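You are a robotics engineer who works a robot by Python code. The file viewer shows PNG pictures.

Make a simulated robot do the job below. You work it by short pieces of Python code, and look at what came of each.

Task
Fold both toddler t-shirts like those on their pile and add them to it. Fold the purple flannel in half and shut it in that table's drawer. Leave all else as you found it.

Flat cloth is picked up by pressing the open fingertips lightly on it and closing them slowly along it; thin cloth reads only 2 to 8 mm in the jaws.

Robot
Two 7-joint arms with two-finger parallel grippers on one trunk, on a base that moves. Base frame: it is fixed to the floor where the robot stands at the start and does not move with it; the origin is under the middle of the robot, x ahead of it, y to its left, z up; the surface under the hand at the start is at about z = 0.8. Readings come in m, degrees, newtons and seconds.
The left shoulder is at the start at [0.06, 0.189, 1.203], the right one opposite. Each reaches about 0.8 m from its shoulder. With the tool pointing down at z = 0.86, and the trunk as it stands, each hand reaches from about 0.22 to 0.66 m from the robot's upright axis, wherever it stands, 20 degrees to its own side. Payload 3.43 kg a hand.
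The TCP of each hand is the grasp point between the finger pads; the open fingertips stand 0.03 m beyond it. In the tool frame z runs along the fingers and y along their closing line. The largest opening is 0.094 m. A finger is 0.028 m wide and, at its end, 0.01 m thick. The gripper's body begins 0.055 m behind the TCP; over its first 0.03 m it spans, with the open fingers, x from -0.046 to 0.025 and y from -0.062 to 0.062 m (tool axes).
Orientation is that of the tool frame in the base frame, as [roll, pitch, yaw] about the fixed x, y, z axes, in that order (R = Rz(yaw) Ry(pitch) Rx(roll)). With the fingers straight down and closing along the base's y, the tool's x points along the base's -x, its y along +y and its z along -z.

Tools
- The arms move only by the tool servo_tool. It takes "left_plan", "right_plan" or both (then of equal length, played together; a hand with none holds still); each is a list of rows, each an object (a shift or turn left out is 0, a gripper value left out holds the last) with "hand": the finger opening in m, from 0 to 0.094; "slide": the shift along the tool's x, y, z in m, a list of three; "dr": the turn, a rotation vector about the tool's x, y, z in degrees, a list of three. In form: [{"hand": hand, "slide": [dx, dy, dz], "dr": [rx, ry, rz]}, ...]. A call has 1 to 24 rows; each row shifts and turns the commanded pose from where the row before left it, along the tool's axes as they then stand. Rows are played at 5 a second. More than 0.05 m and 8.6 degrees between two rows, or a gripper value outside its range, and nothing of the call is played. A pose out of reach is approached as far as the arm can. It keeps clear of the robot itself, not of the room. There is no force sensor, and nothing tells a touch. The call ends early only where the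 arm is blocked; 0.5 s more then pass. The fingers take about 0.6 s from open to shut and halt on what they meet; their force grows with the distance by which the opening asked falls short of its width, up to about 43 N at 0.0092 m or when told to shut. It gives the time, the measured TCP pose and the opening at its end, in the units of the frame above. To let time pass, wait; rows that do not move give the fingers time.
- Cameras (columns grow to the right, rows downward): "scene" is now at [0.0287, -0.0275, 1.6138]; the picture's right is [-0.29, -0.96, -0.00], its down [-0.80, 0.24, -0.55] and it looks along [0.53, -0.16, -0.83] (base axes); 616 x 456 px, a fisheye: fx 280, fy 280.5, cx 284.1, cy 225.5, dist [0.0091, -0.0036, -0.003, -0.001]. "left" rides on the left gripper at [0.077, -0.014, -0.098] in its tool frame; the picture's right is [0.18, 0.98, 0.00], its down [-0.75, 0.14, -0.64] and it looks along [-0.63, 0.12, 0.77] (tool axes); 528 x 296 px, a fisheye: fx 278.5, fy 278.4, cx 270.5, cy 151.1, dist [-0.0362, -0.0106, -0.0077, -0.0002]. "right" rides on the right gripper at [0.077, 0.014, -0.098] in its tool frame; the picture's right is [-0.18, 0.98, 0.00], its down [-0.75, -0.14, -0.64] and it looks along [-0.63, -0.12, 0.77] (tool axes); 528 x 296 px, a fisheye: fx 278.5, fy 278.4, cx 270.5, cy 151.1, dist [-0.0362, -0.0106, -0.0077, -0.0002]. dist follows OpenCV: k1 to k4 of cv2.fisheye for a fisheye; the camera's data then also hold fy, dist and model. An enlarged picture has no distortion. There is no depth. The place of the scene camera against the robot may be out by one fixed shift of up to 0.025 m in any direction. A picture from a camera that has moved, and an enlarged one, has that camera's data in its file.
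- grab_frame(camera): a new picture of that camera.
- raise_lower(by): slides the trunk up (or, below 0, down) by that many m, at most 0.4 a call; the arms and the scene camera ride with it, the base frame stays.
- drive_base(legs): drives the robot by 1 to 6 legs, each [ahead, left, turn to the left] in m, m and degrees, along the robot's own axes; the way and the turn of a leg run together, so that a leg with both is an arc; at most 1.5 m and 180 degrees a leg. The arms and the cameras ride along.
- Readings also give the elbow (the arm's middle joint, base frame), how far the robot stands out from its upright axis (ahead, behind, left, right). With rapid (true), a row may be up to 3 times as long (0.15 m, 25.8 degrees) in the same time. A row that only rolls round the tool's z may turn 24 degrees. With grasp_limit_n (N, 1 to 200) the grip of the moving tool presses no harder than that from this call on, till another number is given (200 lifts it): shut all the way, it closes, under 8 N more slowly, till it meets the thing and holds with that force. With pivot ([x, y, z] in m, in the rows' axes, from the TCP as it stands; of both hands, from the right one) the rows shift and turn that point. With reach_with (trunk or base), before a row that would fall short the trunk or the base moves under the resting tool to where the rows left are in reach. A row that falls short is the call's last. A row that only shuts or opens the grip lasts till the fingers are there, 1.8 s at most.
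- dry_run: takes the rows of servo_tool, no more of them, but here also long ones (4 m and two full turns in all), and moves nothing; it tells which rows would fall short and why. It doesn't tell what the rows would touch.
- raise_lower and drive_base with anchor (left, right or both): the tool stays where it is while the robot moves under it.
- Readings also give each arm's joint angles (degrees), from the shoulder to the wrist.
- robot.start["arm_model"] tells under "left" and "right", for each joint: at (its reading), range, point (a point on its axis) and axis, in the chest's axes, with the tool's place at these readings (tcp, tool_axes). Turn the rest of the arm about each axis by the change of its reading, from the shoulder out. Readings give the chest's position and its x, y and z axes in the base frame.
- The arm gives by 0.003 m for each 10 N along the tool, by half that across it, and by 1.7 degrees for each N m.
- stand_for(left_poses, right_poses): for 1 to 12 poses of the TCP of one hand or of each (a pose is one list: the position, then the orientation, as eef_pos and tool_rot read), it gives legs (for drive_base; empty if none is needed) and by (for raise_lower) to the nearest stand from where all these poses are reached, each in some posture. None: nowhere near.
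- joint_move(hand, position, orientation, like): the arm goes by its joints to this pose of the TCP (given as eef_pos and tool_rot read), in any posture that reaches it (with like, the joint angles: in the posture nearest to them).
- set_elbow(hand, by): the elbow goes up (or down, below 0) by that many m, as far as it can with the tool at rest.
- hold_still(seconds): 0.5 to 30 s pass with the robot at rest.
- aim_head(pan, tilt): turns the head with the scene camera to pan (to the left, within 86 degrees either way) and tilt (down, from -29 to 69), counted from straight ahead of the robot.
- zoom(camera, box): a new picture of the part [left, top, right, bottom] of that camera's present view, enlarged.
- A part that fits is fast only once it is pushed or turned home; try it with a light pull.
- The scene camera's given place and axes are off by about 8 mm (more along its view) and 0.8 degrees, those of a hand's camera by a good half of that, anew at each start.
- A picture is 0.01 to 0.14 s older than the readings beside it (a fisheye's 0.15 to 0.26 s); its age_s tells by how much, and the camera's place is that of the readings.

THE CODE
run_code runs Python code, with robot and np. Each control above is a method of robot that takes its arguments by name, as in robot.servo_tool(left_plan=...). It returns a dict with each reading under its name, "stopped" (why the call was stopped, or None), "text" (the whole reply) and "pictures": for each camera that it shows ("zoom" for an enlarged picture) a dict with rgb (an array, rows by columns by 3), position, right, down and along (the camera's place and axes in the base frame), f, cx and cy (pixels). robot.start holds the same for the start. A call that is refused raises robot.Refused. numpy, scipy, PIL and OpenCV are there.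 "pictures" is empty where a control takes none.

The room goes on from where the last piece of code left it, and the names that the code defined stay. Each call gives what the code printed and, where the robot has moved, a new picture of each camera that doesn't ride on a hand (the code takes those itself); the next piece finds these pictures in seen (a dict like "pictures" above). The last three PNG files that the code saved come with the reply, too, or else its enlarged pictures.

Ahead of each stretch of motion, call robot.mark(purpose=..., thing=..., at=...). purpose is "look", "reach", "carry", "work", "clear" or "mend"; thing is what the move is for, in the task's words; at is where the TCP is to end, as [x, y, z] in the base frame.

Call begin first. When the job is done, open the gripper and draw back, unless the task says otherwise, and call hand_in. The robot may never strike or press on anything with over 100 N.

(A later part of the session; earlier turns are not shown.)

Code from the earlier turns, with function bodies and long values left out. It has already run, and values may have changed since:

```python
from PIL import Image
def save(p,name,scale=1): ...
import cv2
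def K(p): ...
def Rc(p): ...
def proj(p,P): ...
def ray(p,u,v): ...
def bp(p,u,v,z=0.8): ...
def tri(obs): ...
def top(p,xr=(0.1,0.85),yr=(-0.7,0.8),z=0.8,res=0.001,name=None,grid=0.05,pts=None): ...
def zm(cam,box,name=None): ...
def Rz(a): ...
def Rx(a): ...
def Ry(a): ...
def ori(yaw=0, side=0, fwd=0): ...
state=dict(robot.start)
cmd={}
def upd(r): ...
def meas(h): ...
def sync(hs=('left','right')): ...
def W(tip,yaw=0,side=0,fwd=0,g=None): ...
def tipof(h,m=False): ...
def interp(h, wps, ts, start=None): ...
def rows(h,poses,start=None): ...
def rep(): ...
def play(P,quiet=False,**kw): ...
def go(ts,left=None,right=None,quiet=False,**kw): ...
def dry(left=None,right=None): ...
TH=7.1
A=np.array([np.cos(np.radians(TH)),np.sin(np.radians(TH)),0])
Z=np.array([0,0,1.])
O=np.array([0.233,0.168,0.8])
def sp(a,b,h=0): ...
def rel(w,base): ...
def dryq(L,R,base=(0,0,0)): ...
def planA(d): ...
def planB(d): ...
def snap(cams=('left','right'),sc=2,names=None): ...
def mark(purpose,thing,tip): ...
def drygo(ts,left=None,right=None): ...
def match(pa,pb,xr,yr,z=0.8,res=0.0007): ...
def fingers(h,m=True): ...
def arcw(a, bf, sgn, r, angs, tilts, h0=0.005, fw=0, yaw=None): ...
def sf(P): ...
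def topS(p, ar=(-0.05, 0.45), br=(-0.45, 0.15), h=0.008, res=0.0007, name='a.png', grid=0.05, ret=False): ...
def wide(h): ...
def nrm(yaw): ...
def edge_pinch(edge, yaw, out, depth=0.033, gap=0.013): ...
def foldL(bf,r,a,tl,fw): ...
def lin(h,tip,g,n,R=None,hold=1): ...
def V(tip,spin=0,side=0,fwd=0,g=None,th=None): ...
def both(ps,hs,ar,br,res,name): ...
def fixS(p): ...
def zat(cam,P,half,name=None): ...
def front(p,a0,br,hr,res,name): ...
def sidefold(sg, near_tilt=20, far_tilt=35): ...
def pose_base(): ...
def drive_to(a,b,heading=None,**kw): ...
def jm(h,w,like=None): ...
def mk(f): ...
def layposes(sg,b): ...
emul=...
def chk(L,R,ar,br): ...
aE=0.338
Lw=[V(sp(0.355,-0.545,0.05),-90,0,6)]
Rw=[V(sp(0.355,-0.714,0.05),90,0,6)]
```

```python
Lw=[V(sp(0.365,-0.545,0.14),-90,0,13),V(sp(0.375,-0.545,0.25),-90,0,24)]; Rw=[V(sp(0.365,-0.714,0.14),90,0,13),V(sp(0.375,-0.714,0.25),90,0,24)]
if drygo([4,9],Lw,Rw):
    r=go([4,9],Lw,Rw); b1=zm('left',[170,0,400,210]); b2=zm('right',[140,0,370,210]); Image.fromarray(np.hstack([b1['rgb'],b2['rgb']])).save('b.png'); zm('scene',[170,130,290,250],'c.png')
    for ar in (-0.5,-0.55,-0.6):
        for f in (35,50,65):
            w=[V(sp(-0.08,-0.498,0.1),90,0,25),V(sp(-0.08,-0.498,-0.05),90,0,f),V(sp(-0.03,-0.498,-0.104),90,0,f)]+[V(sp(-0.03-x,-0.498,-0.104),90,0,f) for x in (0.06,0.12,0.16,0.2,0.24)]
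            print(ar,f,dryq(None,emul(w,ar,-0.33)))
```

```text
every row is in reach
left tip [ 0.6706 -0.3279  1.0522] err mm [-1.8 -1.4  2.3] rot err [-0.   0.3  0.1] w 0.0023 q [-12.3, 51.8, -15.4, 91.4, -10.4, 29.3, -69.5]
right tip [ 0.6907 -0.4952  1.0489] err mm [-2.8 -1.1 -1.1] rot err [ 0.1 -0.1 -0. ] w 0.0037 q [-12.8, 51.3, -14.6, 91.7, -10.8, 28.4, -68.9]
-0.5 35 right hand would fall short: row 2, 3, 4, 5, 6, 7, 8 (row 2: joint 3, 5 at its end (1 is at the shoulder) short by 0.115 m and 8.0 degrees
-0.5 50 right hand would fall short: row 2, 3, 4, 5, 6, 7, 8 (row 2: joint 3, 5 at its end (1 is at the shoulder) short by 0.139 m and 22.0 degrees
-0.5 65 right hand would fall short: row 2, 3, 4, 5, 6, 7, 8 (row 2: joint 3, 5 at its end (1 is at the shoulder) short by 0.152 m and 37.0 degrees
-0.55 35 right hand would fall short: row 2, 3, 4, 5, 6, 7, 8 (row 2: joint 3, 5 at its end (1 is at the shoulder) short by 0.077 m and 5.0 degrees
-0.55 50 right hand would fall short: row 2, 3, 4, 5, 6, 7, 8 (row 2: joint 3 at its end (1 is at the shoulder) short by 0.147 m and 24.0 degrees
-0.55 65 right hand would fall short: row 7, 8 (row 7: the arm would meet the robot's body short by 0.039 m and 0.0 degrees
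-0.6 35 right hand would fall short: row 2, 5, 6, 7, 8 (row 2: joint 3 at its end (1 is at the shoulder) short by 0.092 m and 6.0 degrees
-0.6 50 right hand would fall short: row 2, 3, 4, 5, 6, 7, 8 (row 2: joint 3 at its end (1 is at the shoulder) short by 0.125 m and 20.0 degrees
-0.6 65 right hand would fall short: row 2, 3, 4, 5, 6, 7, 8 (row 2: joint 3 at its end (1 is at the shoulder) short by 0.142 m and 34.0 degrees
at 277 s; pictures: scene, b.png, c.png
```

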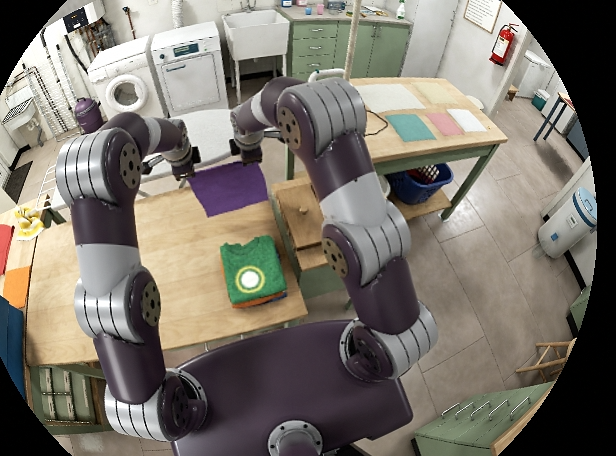

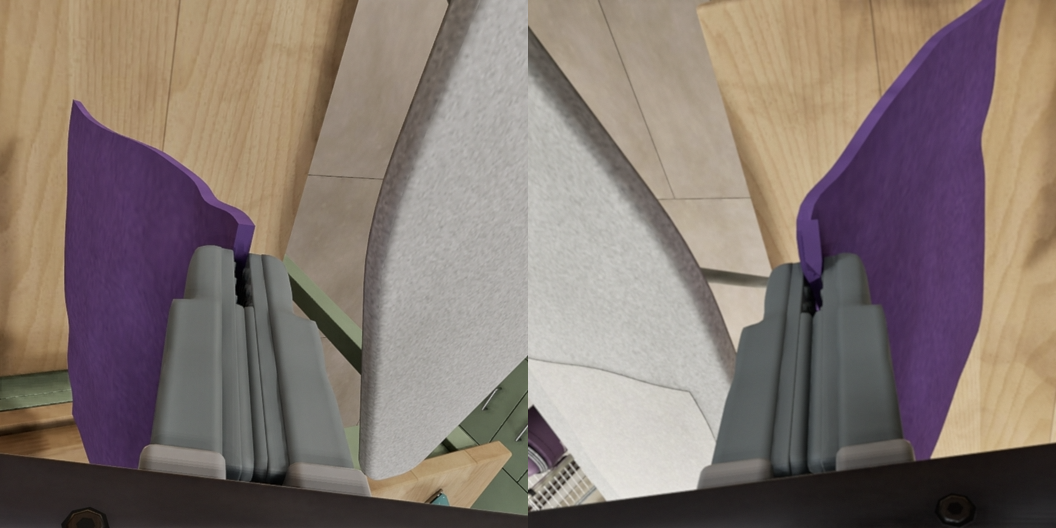

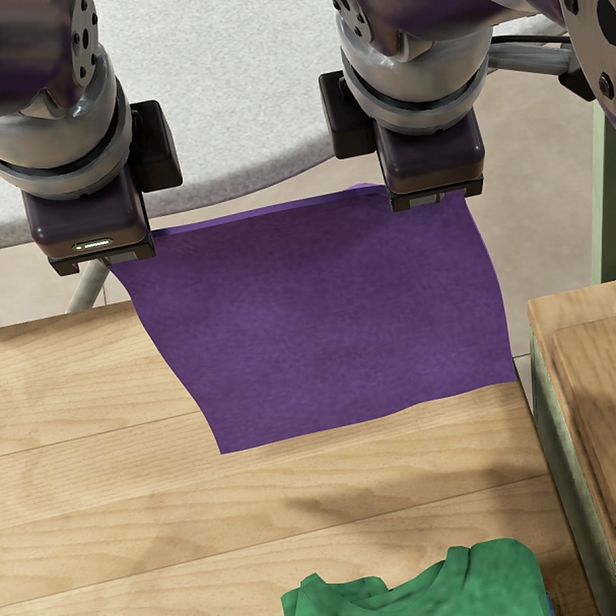

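```python
r=drive_to(-0.36,-0.36); tl,tr=sf(tipof('left')),sf(tipof('right')); print(tl,tr)
bL,bR=-0.275,-0.444
pts=[(0.20,0.232,22),(0.155,0.205,20),(0.085,0.155,14),(0.0,0.098,6)]
Lw=[V(sp(a,bL,h+0.004),-90,0,f) for a,h,f in pts]; Rw=[V(sp(a,bR,h-0.003),90,0,f) for a,h,f in pts]
ts=[4,7,11,17]
if drygo(ts,Lw,Rw):
    mark('work','purple flannel',sp(0.12,bL,0.02))
    r=go(ts,Lw,Rw); P53=snap(sc=0)
    both([wide('left'),wide('right')],[0.004]*2,(-0.08,0.25),(-0.55,-0.18),0.0006,'a.png'); b1=zm('left',[170,0,420,210]); b2=zm('right',[120,0,370,210]); Image.fromarray(np.hstack([b1['rgb'],b2['rgb']])).save('b.png'); zm('scene',[170,210,320,330],'c.png'); Image.open('a.png').save('a.png')
```

```text
stopped None base [-0.3612 -0.3634] 7.3
[ 0.2683 -0.27    0.252 ] [ 0.2692 -0.4396  0.2516]
every row is in reach
left tip [ 0.2684 -0.1048  0.9013] err mm [ 1.2  0.1 -0.7] rot err [ 0.  -0.3  0.1] w 0.0023 q [-21.1, 26.2, 31.4, 114.7, -54.3, 2.9, -14.9]
right tip [ 0.2882 -0.2721  0.8944] err mm [ 0.2  0.5 -0.6] rot err [ 0.1 -0.1 -0. ] w 0.0037 q [-20.8, 24.9, 36.0, 111.9, -56.0, 2.5, -12.9]
at 284 s; pictures: scene, b.png, c.png, a.png
```

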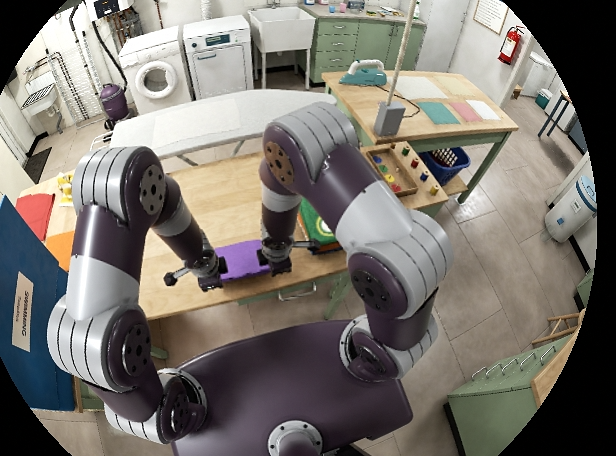

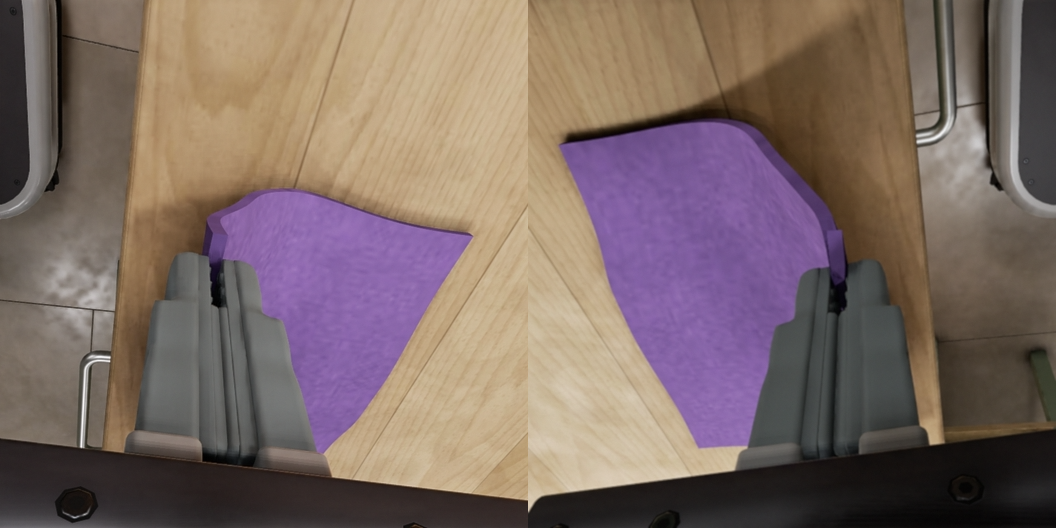

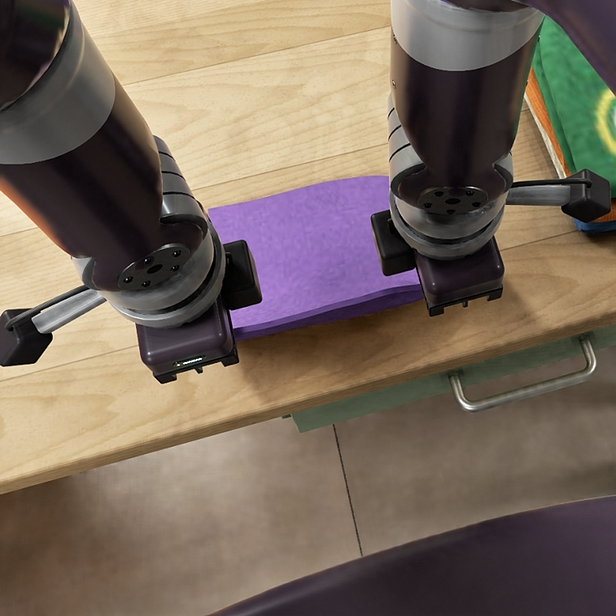

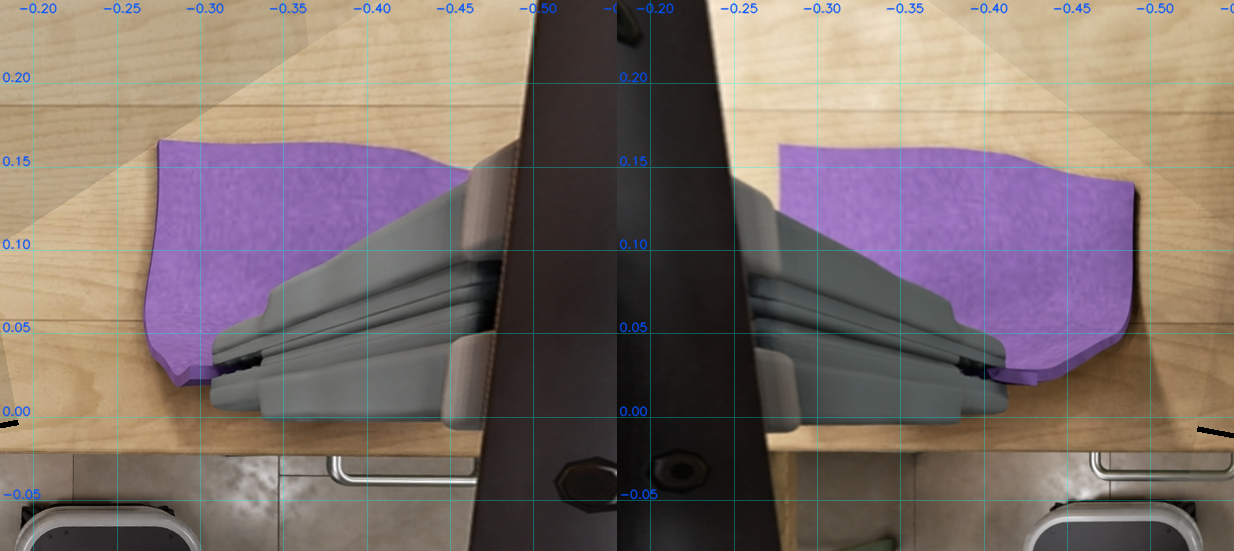

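```python
ks=[(0.3,0.094,-2),(0.62,0.072,-12),(0.88,0.04,-21),(1.0,0.021,-26)]
Lw=[V(sp(0.153*k,bL+(-0.299-bL)*k,h+0.003*(1-k)),-90,0,f,th=TH-6.5*k) for k,h,f in ks]; Rw=[V(sp(0.122*k,bR+(-0.464-bR)*k,h-0.006*(1-k)),90,0,f,th=TH-6.5*k) for k,h,f in ks]
ts=[4,8,11,14]
if drygo(ts,Lw,Rw):
    r=go(ts,Lw,Rw); P54=snap(sc=0)
    both([wide('left'),wide('right')],[0.008]*2,(-0.03,0.22),(-0.55,-0.22),0.0005,'a.png'); b1=zm('left',[170,0,400,190]); b2=zm('right',[140,0,370,190]); Image.fromarray(np.hstack([b1['rgb'],b2['rgb']])).save('b.png'); zm('scene',[190,210,310,310],'c.png'); Image.open('a.png').save('a.png')
```

```text
left hand would fall short: row 11, 12, 13, 14 (row 11: joint 6 at its end (1 is at the shoulder); short by 0.017 m and 3.0 degrees; no clear posture reaches the last pose from here; it does with the base 0.1 m ahead and 0.0 to the left; it does with the tool turned by [0.0, -15.0, 0.0] degrees about the base axes; with reach_with the robot looks for a place from which the rows are in reach)
right hand would fall short: row 12, 13, 14 (row 12: joint 6 at its end (1 is at the shoulder); short by 0.009 m and 1.0 degrees; no clear posture reaches the last pose from here; it does with the base 0.1 m ahead and 0.0 to the left; it does with the tool turned by [0.0, -15.0, 0.0] degrees about the base axes; with reach_with the robot looks for a place from which the rows are in reach)
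at 284 s; pictures: scene
```

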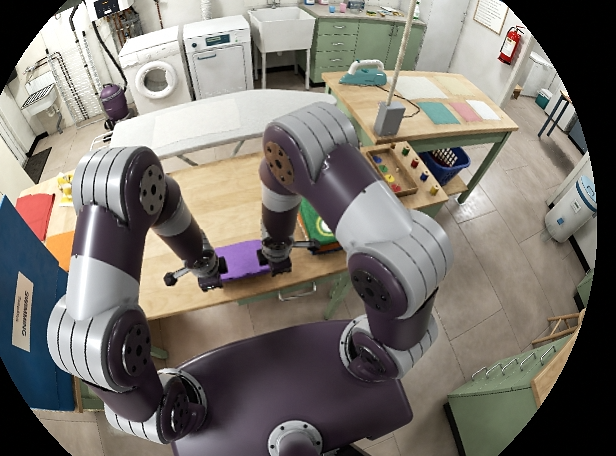

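```python
for fm in (-14,-11,-8,-5):
    ks=[(0.3,0.094,2),(0.62,0.072,fm*0.3),(0.88,0.04,fm*0.75),(1.0,0.02,fm)]
    Lw=[V(sp(0.153*k,bL+(-0.299-bL)*k,h+0.003*(1-k)),-90,0,f,th=TH-6.5*k) for k,h,f in ks]; Rw=[V(sp(0.122*k,bR+(-0.464-bR)*k,h-0.006*(1-k)),90,0,f*1.3,th=TH-6.5*k) for k,h,f in ks]
    if drygo(ts,Lw,Rw):
        print(fm); r=go(ts,Lw,Rw); P54=snap(sc=0)
        both([wide('left'),wide('right')],[0.008]*2,(-0.03,0.22),(-0.55,-0.22),0.0005,'a.png'); b1=zm('left',[170,0,400,190]); b2=zm('right',[140,0,370,190]); Image.fromarray(np.hstack([b1['rgb'],b2['rgb']])).save('b.png'); zm('scene',[190,210,310,310],'c.png'); Image.open('a.png').save('a.png'); break
```

```text
every row is in reach
-14
left tip [ 0.4222 -0.1081  0.8199] err mm [ 0.4  1.6 -0.1] rot err [ 0.1 -0.2 -0.3] w 0.0023 q [-15.1, 87.7, -17.9, 69.0, 2.2, 54.7, -83.4]
right tip [ 0.4114 -0.2757  0.8196] err mm [-0.1  1.7 -0.4] rot err [ 0.  -0.1 -0.1] w 0.0041 q [-8.8, 84.0, -17.6, 80.0, 6.1, 51.1, -79.0]
at 287 s; pictures: scene, b.png, c.png, a.png
```

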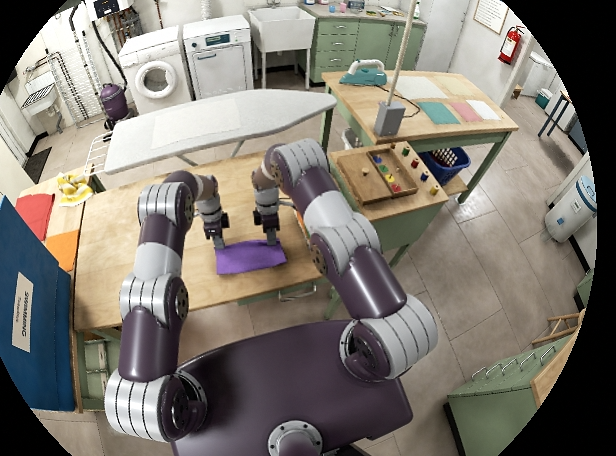

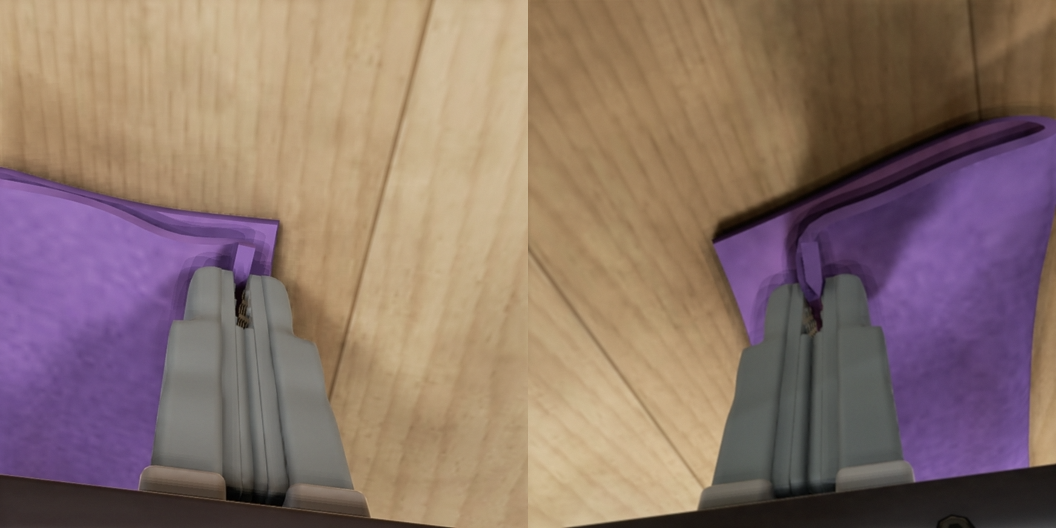

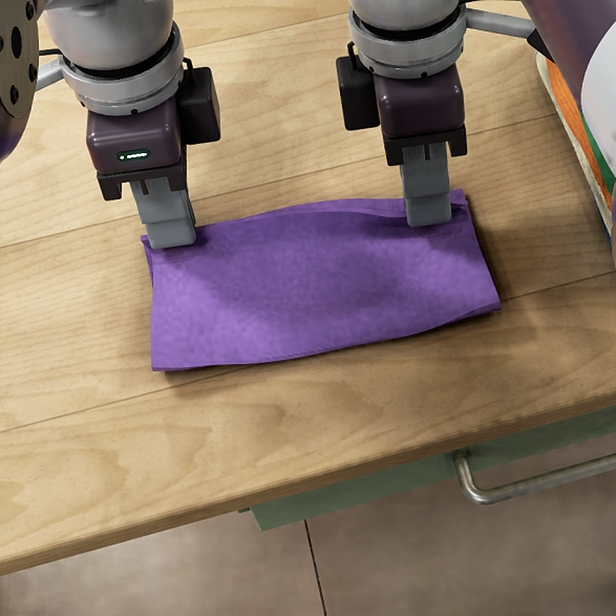

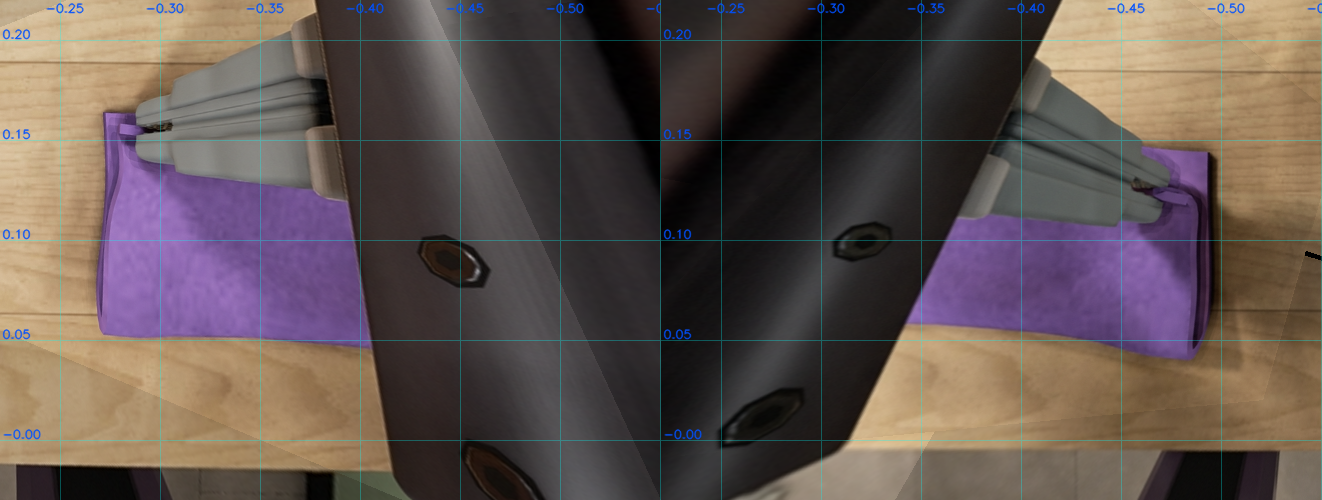

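```python
th=TH-6.5
Lw=[V(sp(0.151,-0.298,0.019),-90,0,-12,g=0.026,th=th),V(sp(0.168,-0.298,0.022),-90,0,-7,th=th),V(sp(0.17,-0.29,0.06),-90,0,-2,g=0.035,th=th),V(sp(0.2,-0.27,0.12),-90,0,8,g=0.05)]
Rw=[V(sp(0.12,-0.464,0.019),90,0,-17,g=0.028,th=th),V(sp(0.147,-0.464,0.021),90,0,-10,th=th),V(sp(0.15,-0.464,0.06),90,0,-2,g=0.035,th=th),V(sp(0.13,-0.465,0.12),90,0,14,g=0.04)]
ts=[2,5,8,12]
if drygo(ts,Lw,Rw):
    mark('clear','purple flannel',Lw[-1][0])
    r=go(ts,Lw,Rw); Pa=snap(sc=0); both([wide('left'),wide('right')],[0.009]*2,(-0.03,0.22),(-0.55,-0.22),0.0005,'a.png')
    mark('reach',"table's drawer",sp(-0.03,-0.498,-0.104))
    r=drive_to(-0.57,-0.385); P55=snap(sc=0); print(sf(tipof('left')),sf(tipof('right')))
    gs=fixS(zm('scene',[170,170,330,290],'c.png')); hr=zat('right',sp(-0.04,-0.5,-0.095),70,'b.png'); Image.open('a.png').save('a.png')
```

```text
every row is in reach
left tip [ 0.4653 -0.0747  0.9196] err mm [ 0.4  0.5 -0.4] rot err [ 0.  -0.2 -0.1] w 0.0498 q [-12.3, 64.7, -16.2, 94.6, -3.6, 28.9, -75.1]
right tip [ 0.4193 -0.2769  0.9204] err mm [-0.3  0.6  0.4] rot err [-0.2 -0.1 -0.2] w 0.0403 q [-12.7, 53.3, -12.3, 120.0, -32.4, 6.1, -45.0]
stopped None base [-0.5706 -0.3847] 7.7
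[-0.007  -0.2934  0.1194] [-0.0801 -0.4886  0.1188]
right (280, 10) [209, 0, 349, 80]
at 293 s; pictures: scene, c.png, b.png, a.png
```

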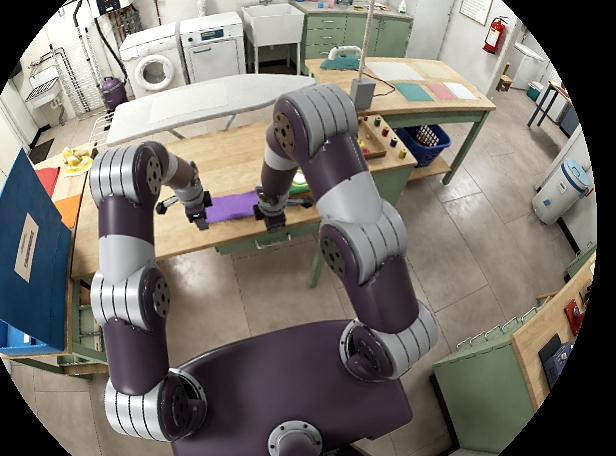

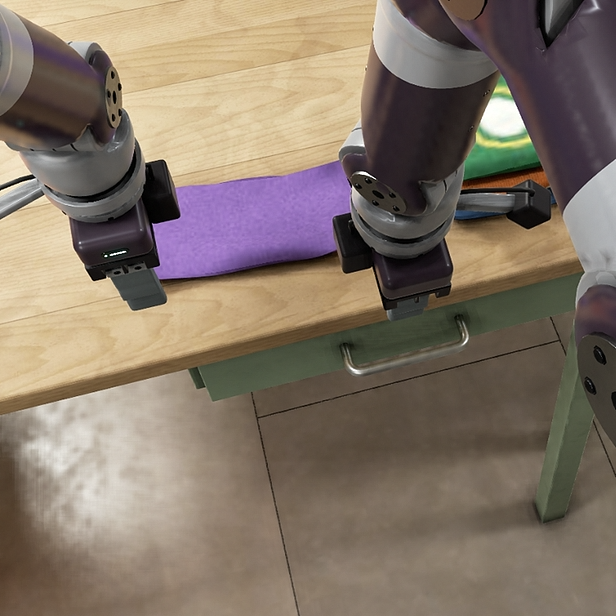

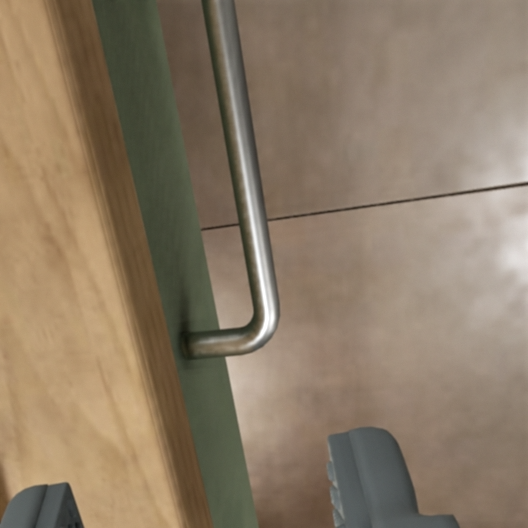

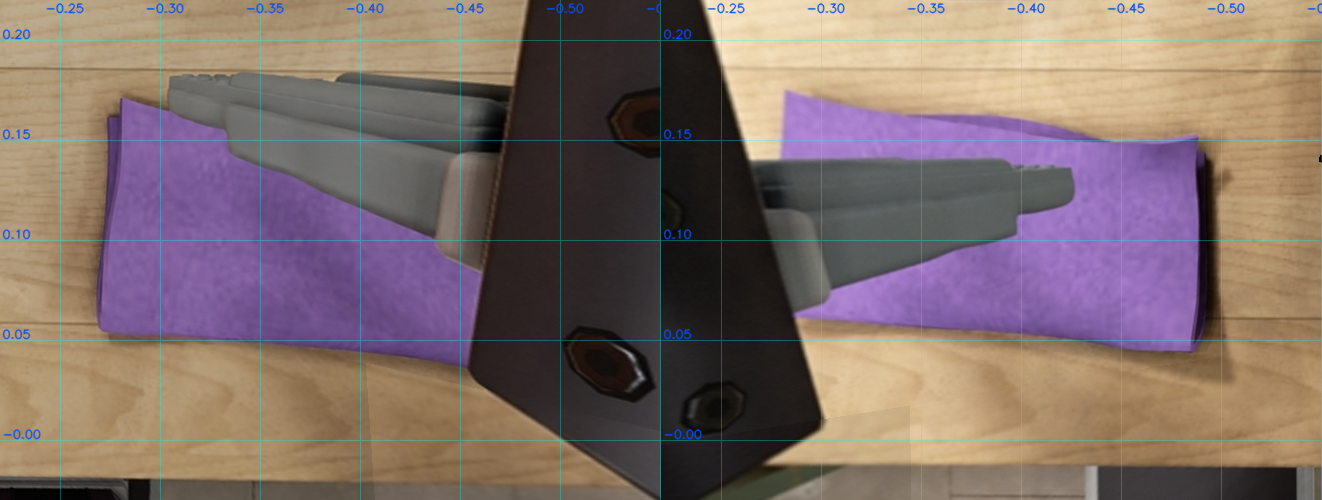

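```python
for nm,obs in [('bendL',[(gs,353,371),(hr,263,336)]),('rootL',[(gs,345,347),(hr,188,346)])]:
    X,e=tri(obs); print(nm,sf(X),np.round(e,4))
for h_ in (-0.09,-0.1): print('bar at',h_,sf(bp(hr,257,230,0.8+h_)),sf(bp(hr,222,30,0.8+h_)),sf(bp(gs,410,357,0.8+h_)))
# drawer front outline on its plane
def onplane(p,u,v,a0):
    d=ray(p,u,v); o=np.array(p['position']); t=(a0-(o-O)@A)/(d@A); return sf(o+t*d)
print('front bottom left',onplane(gs,211,400,0.0),'top left',onplane(gs,199,368,0.0),'table lower edge',onplane(hr,130,180,-0.019),onplane(hr,100,180,-0.019),'front bottom',onplane(hr,200,200,0.0))
def grab_plan(f,bar,pull):
    d=ori(TH,0,f)[:,2]; tip=bar+0.018*d
    return [V(sp(-0.10,-0.495,0.04),90,0,f*0.55,g=0.04),V(tip-0.055*d,90,0,f),V(tip,90,0,f)]+[V(tip-x*A,90,0,f) for x in pull]
bar=sp(-0.04,-0.497,-0.095)
for f in (40,50,60):
    for s0 in (0,-5,5):
        w=grab_plan(f,bar,[0.1,0.2]); w[0]=V(sp(-0.10,-0.495,0.04),90,s0,f*0.55)
        print(f,s0,end=' '); drygo([5,10,13,18,24],None,w)
```

```text
bendL [-0.0339 -0.4459 -0.086 ] [0.0018 0.0018]
rootL [-0.0041 -0.445  -0.0861] [0.0018 0.0018]
bar at -0.09 [-0.0355 -0.4804 -0.09  ] [-0.0348 -0.5389 -0.09  ] [-0.0344 -0.5067 -0.09  ]
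bar at -0.1 [-0.0328 -0.4778 -0.1   ] [-0.0321 -0.5382 -0.1   ] [-0.0288 -0.508  -0.1   ]
front bottom left [-0.     -0.2997 -0.1326] top left [ 0.     -0.3009 -0.0648] table lower edge [-0.019  -0.5145 -0.0254] [-0.019  -0.5195 -0.0048] front bottom [-0.     -0.4811 -0.1427]
40 0 every row is in reach
40 -5 every row is in reach
40 5 every row is in reach
50 0 right hand would fall short: row 20, 21, 22, 23, 24 (row 20: the arm would meet the robot's body; short by 0.007 m and 0.0 degrees; another posture of the arm reaches the last pose; with reach_with the robot looks for a place from which the rows are in reach)
50 -5 right hand would fall short: row 20, 21, 22, 23, 24 (row 20: the arm would meet the robot's body; short by 0.007 m and 0.0 degrees; another posture of the arm reaches the last pose; with reach_with the robot looks for a place from which the rows are in reach)
50 5 right hand would fall short: row 5, 21, 22, 23 (row 5: joint 3 at its end (1 is at the shoulder); short by 0.016 m and 2.0 degrees; another posture of the arm reaches the last pose; with reach_with the robot looks for a place from which the rows are in reach)
60 0 right hand would fall short: row 4, 17, 18, 19, 20, 21, 22, 23, 24 (row 4: joint 3 at its end (1 is at the shoulder); short by 0.007 m and 1.0 degrees; the last pose is in reach with the trunk moved by -0.35 m; with reach_with the robot looks for a place from which the rows are in reach)
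60 -5 right hand would fall short: row 17, 18, 19, 20, 21, 22, 23, 24 (row 17: the arm would meet the robot's body; short by 0.014 m and 0.0 degrees; the last pose is in reach with the trunk moved by -0.35 m; with reach_with the robot looks for a place from which the rows are in reach)
60 5 right hand would fall short: row 4, 17, 18, 19, 20, 21, 22, 23, 24 (row 4: joint 3 at its end (1 is at the shoulder); short by 0.01 m and 2.0 degrees; the last pose is in reach with the trunk moved by -0.35 m; with reach_with the robot looks for a place from which the rows are in reach)
at 293 s; pictures: scene
```

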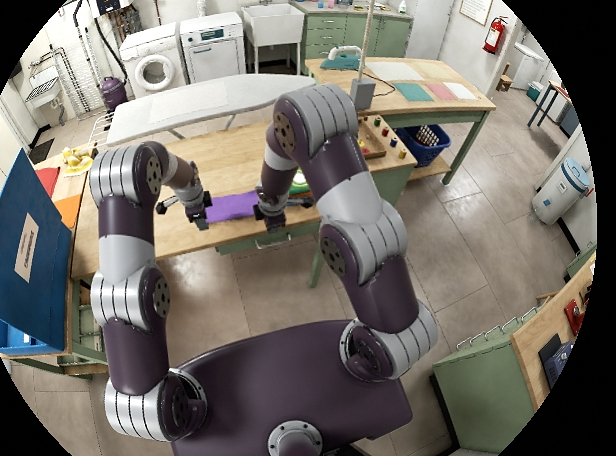

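```python
bar=sp(-0.036,-0.502,-0.088); f=42; dd=ori(TH,0,f)[:,2]; tipH=bar+0.014*dd
Rw=[V(sp(-0.10,-0.497,0.04),90,0,26,g=0.034),V(tipH-0.045*dd,90,0,f,g=0.028)]
if drygo([5,10],None,Rw):
    r=go([5,10],None,Rw); h2=zm('right',[170,0,370,180],'a.png'); gs2=fixS(zm('scene',[235,205,315,275],'b.png'))
    im=h2['rgb'].copy()
    for b_ in np.arange(-0.56,-0.44,0.01): cv2.circle(im,tuple(int(x) for x in proj(h2,sp(-0.036,b_,-0.088))[0]),2,(255,0,0),-1)
    for f_ in fingers('right'):
        cv2.polylines(im,[np.int32(proj(h2,f_))],True,(0,255,0),1); cv2.polylines(im,[np.int32(proj(h2,f_+0.045*dd))],True,(0,0,255),1)
    Image.fromarray(im).save('a.png')
```

```text
every row is in reach
left tip [ 0.2615 -0.1262  0.9203] err mm [-0.8 -2.2  0.9] rot err [0. 0. 0.] w 0.0498 q [-12.3, 62.5, -12.1, 92.7, -3.6, 28.9, -75.1]
right tip [ 0.239  -0.3365  0.7356] err mm [0.3 0.5 0.6] rot err [ 0.3 -0.1 -0. ] w 0.0284 q [-13.3, 49.7, 84.3, 34.2, -162.6, 30.9, 85.1]
at 296 s; pictures: scene, b.png, a.png
```

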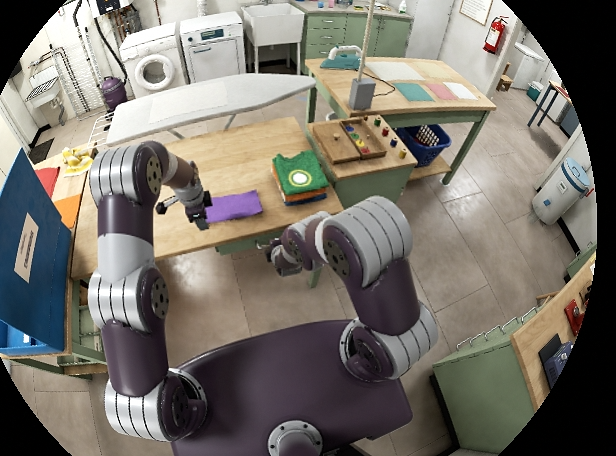

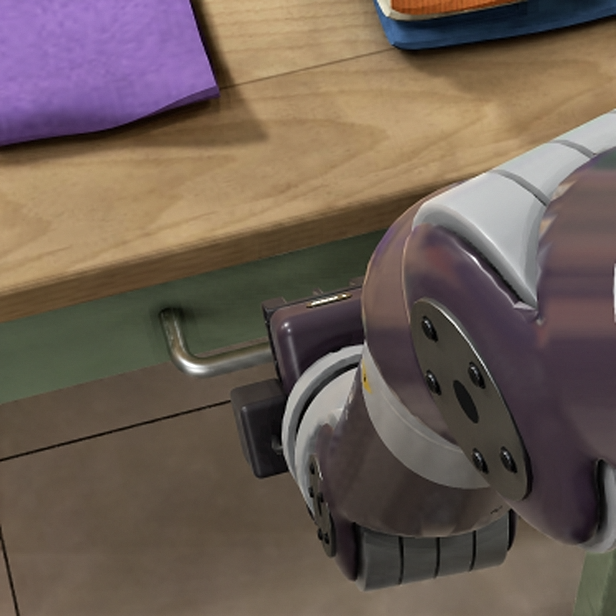

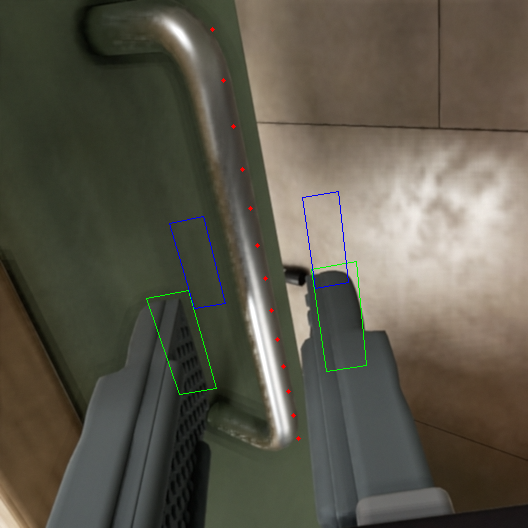

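```python
uu=np.cos(np.radians(f))*A+np.sin(np.radians(f))*Z
tipH=bar+0.014*dd+0.0018*uu
Rw=[V(tipH,90,0,f,g=0.028),V(tipH,90,0,f,g=0.0),V(tipH,90,0,f,g=0.0)]
if drygo([5,8,9],None,Rw):
    r=go([5,8,9],None,Rw); zm('right',[170,0,370,180],'a.png')
    if 0.005<state['right_grip_width']<0.016:
        mark('work',"table's drawer",tipH-0.2*A)
        r=go([4],None,[V(tipH-0.025*A,90,0,f)]); zm('right',[170,0,370,180],'b.png')
```

```text
every row is in reach
left tip [ 0.2613 -0.1262  0.9202] err mm [-1.  -2.2  0.8] rot err [0. 0. 0.] w 0.0498 q [-12.3, 62.7, -12.1, 92.5, -3.6, 29.0, -75.1]
right tip [ 0.2689 -0.3331  0.7028] err mm [-0.9  0.2  0.1] rot err [-0.   0.2  0.2] w 0.01 q [-12.0, 63.9, 73.8, 26.7, -162.1, 26.8, 82.8]
left tip [ 0.2615 -0.1263  0.9203] err mm [-0.8 -2.3  0.9] rot err [0. 0. 0.] w 0.0498 q [-12.3, 62.5, -12.1, 92.7, -3.6, 28.9, -75.1]
right tip [ 0.2459 -0.3355  0.7041] err mm [0.8 0.7 1.3] rot err [-0.  -0.   0.2] w 0.01 q [-13.0, 60.7, 78.5, 28.6, -162.7, 30.3, 84.6]
at 300 s; pictures: scene, a.png, b.png
```

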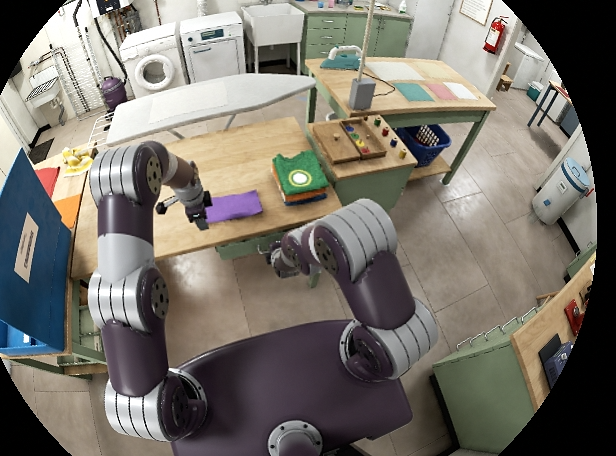

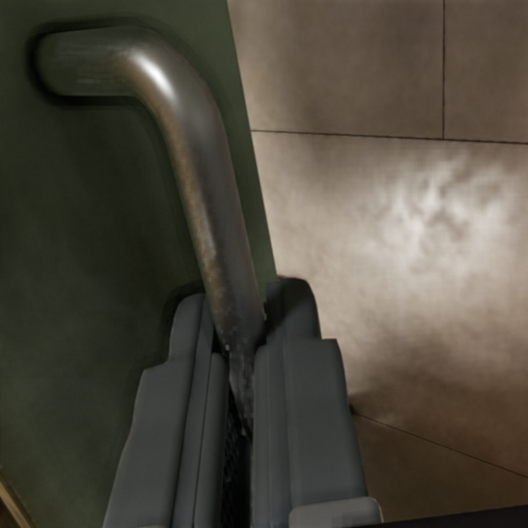

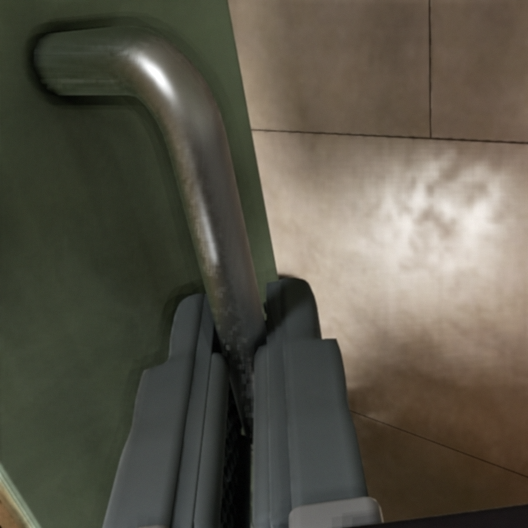

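```python
Rw=[V(tipH-0.16*A,90,0,f)]
if drygo([9],None,Rw):
    r=go([9],None,Rw); P56=snap(sc=0); gs=fixS(zm('scene',[190,200,340,320],'a.png')); gl=zat('left',sp(-0.08,-0.48,-0.1),110,'b.png')
    for x in (0.2,0.22,0.24): drygo([5],None,[V(tipH-x*A,90,0,f)])
```

```text
every row is in reach
left tip [ 0.2614 -0.1259  0.9202] err mm [-0.9 -1.9  0.8] rot err [0. 0. 0.] w 0.0498 q [-12.3, 63.0, -12.0, 92.4, -3.6, 28.6, -75.0]
right tip [ 0.1122 -0.3521  0.702 ] err mm [ 0.9  0.9 -0.8] rot err [-0.1 -0.1  0.2] w 0.01 q [-23.0, 54.5, 87.4, 49.8, -160.9, 53.1, 95.6]
left (183, 133) [73, 22, 293, 242]
every row is in reach
right hand would fall short: row 4 (row 4: joint 3, 6 at its end (1 is at the shoulder); short by 0.016 m and 0.0 degrees; another posture of the arm reaches the last pose; with reach_with the robot looks for a place from which the rows are in reach)
right hand would fall short: row 3, 4 (row 3: joint 3, 6 at its end (1 is at the shoulder); short by 0.013 m and 1.0 degrees; another posture of the arm reaches the last pose; with reach_with the robot looks for a place from which the rows are in reach)
at 302 s; pictures: scene, a.png, b.png
```

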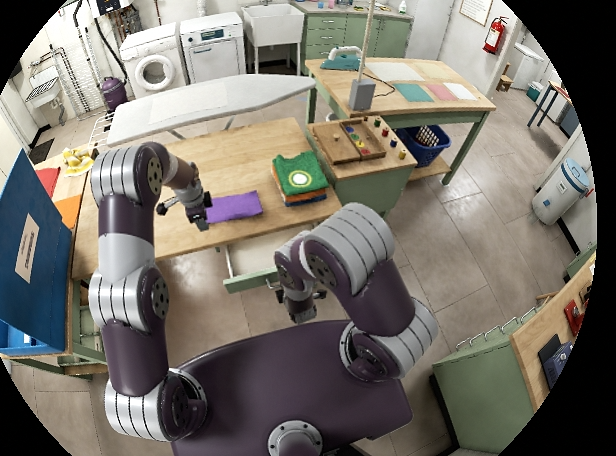

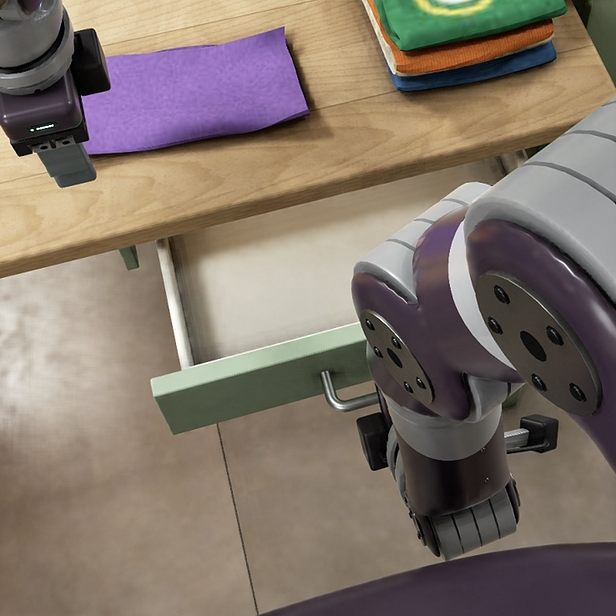

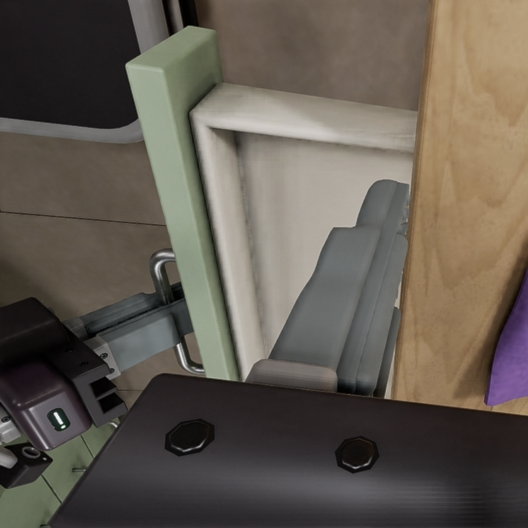

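```python
Rw=[V(tipH-0.2*A,90,0,f)]
r=go([5],None,Rw)
tH=tipH-0.2*A
eL,eR=0.053,0.043
def pinchF(fw): 
    return [V(sp(eL+0.011,-0.297,0.04),-90,0,fw+4,g=0.05,th=TH-3),V(sp(eL+0.011,-0.297,0.002),-90,0,fw,th=TH-3),V(sp(eL+0.021,-0.297,0.002),-90,0,fw,th=TH-3)],[V(sp(eR+0.011,-0.462,0.04),90,0,fw+4,g=0.05,th=TH-3),V(sp(eR+0.011,-0.462,0.002),90,0,fw,th=TH-3),V(sp(eR+0.021,-0.462,0.002),90,0,fw,th=TH-3)]
for fw in (4,6,8,10): print(fw,dryq(pinchF(fw)[0],None))
for s in (0,-5,5,-10):
    Rw=[V(tH,90,0,f,g=0.028),V(tH-0.035*dd,90,0,f-4),V(sp(-0.25,-0.50,0.02),90,s/2,26),V(sp(-0.13,-0.49,0.09),90,s,16,g=0.04),V(sp(0.03,-0.465,0.07),90,0,14,g=0.05,th=TH-3)]
    print(s,end=' '); drygo([2,5,10,16,22],None,Rw)
```

```text
left tip [ 0.2615 -0.1265  0.9202] err mm [-0.8 -2.6  0.8] rot err [0.1 0.  0. ] w 0.0498 q [-12.3, 63.1, -12.0, 92.3, -3.6, 28.7, -75.1]
right tip [ 0.0721 -0.3566  0.7034] err mm [0.7 1.5 0.7] rot err [-0.2  0.3 -0.1] w 0.01 q [-29.7, 52.3, 94.8, 48.1, -156.0, 55.4, 98.9]
4 left hand would fall short: row 3 (row 3: joint 6 at its end (1 is at the shoulder) short by 0.007 m and 0.0 degrees
6 every row is in reach
8 every row is in reach
10 every row is in reach
0 every row is in reach
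-5 every row is in reach
5 every row is in reach
-10 every row is in reach
at 303 s; pictures: scene
```

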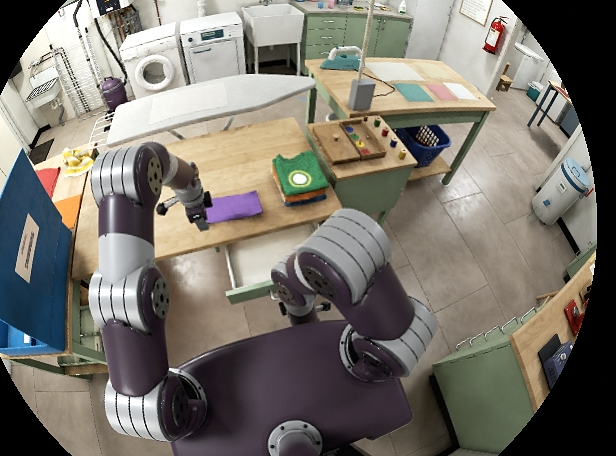

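```python
print(state.keys() if isinstance(state,dict) else state)
print(sf(tipof('left')), sf(tipof('right')), sf(tH), sf(tipH), f, dd)
snap(['scene'],2)
```

```text
dict_keys(['stopped', 'text', 't', 'left_eef_pos', 'left_tool_rot', 'left_grip_width', 'left_joint angles', 'left_elbow', 'right_eef_pos', 'right_tool_rot', 'right_grip_width', 'right_joint angles', 'right_elbow', 'trunk travel left (down, up)', 'robot x, y, heading', 'stands out', 'chest position', 'chest axes', 'head pan, tilt', 'pictures', 'arm_model', "left joints allow a turn about the tool's z of", "right joints allow a turn about the tool's z of"])
[-0.007  -0.2934  0.1194] [-0.2253 -0.502  -0.0972] [-0.2253 -0.502  -0.0972] [-0.0253 -0.502  -0.0972] 42 [ 0.66399967  0.08270553 -0.74314483]
at 303 s; pictures: scene.png
```

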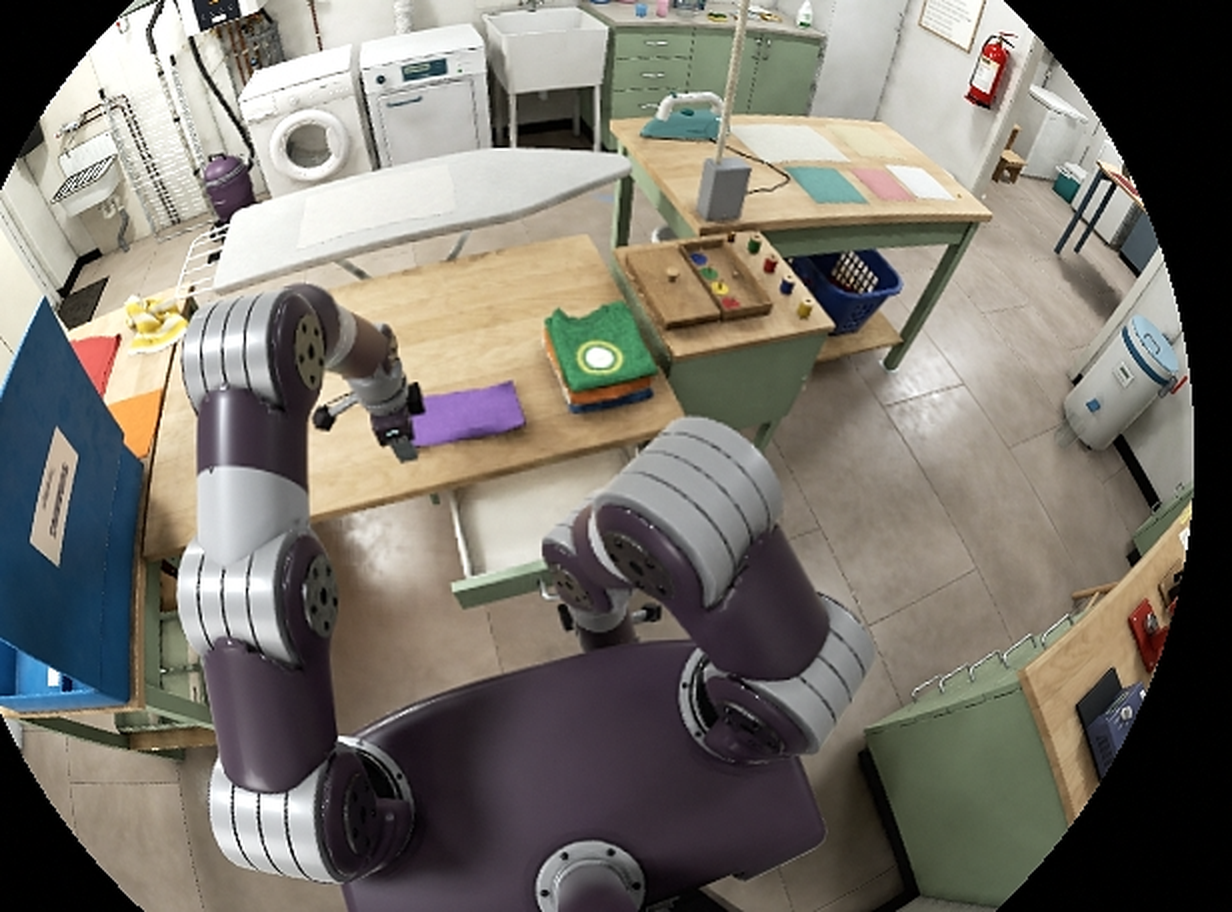

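```python
print(eL,eR)
Rw=[V(tH,90,0,f,g=0.028),V(tH-0.035*dd,90,0,f-4),V(sp(-0.25,-0.50,0.02),90,0,26),V(sp(-0.13,-0.49,0.09),90,0,16,g=0.04),V(sp(0.03,-0.465,0.07),90,0,14,g=0.05,th=TH-3)]
l0=(tipof('left'),cmd['left'][1],0.05)
Lw=[l0,l0,l0,V(sp(0.005,-0.294,0.11),-90,0,10,th=TH-1),V(sp(0.04,-0.297,0.07),-90,0,14,g=0.05,th=TH-3)]
ts=[2,5,10,16,22]
print(drygo(ts,Lw,Rw))
pl=wide('left')
ps=zat('scene',sp(0.0,-0.45,0),90,'s.png')
topS(pl,(-0.22,0.22),(-0.62,-0.2),0.004,0.0006,'a.png')
```

```text
0.053 0.043
every row is in reach
True
scene (250, 229) [160, 138, 340, 318]
at 303 s; pictures: scene, s.png, a.png
```

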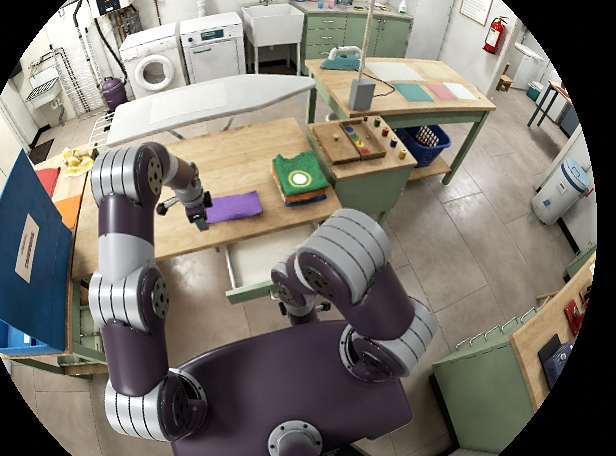

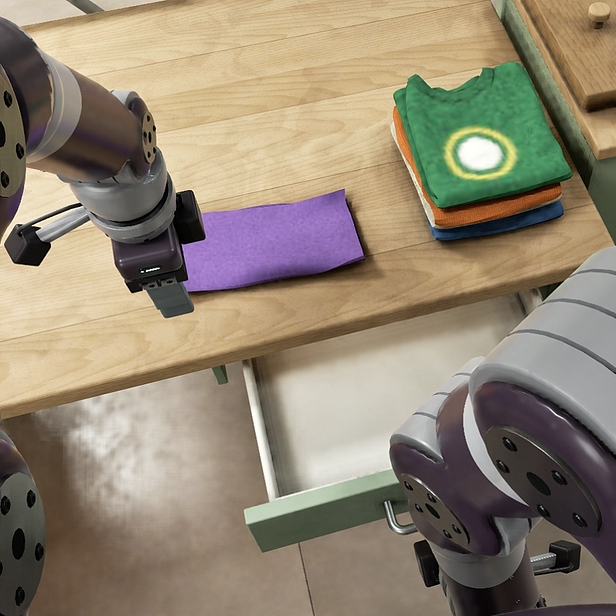

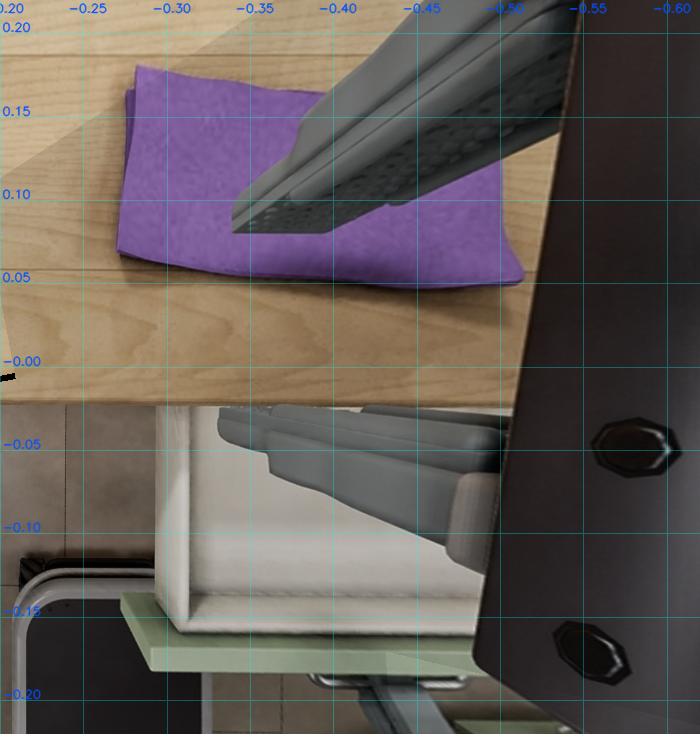

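```python
plL0=pl
mark('reach','purple flannel',sp(0.03,-0.465,0.07))
go(ts,Lw,Rw)
pl=wide('left'); pr=wide('right')
both([pl,pr],[0.004,0.004],(-0.22,0.22),(-0.62,-0.2),0.0006,'a.png')
snap(['left','right'],2)
```

```text
left tip [ 0.3094 -0.1226  0.8706] err mm [ 0.1 -0.7  0.6] rot err [-0.2  0.2 -0.2] w 0.0498 q [-11.7, 72.8, -11.2, 81.1, -4.8, 23.6, -77.5]
right tip [ 0.3201 -0.2901  0.8703] err mm [-0.2 -0.3  0.3] rot err [-0.2 -0.1  0. ] w 0.05 q [-12.9, 73.8, -15.5, 86.4, -10.7, 21.9, -64.6]
at 310 s; pictures: scene, a.png, left.png, right.png
```

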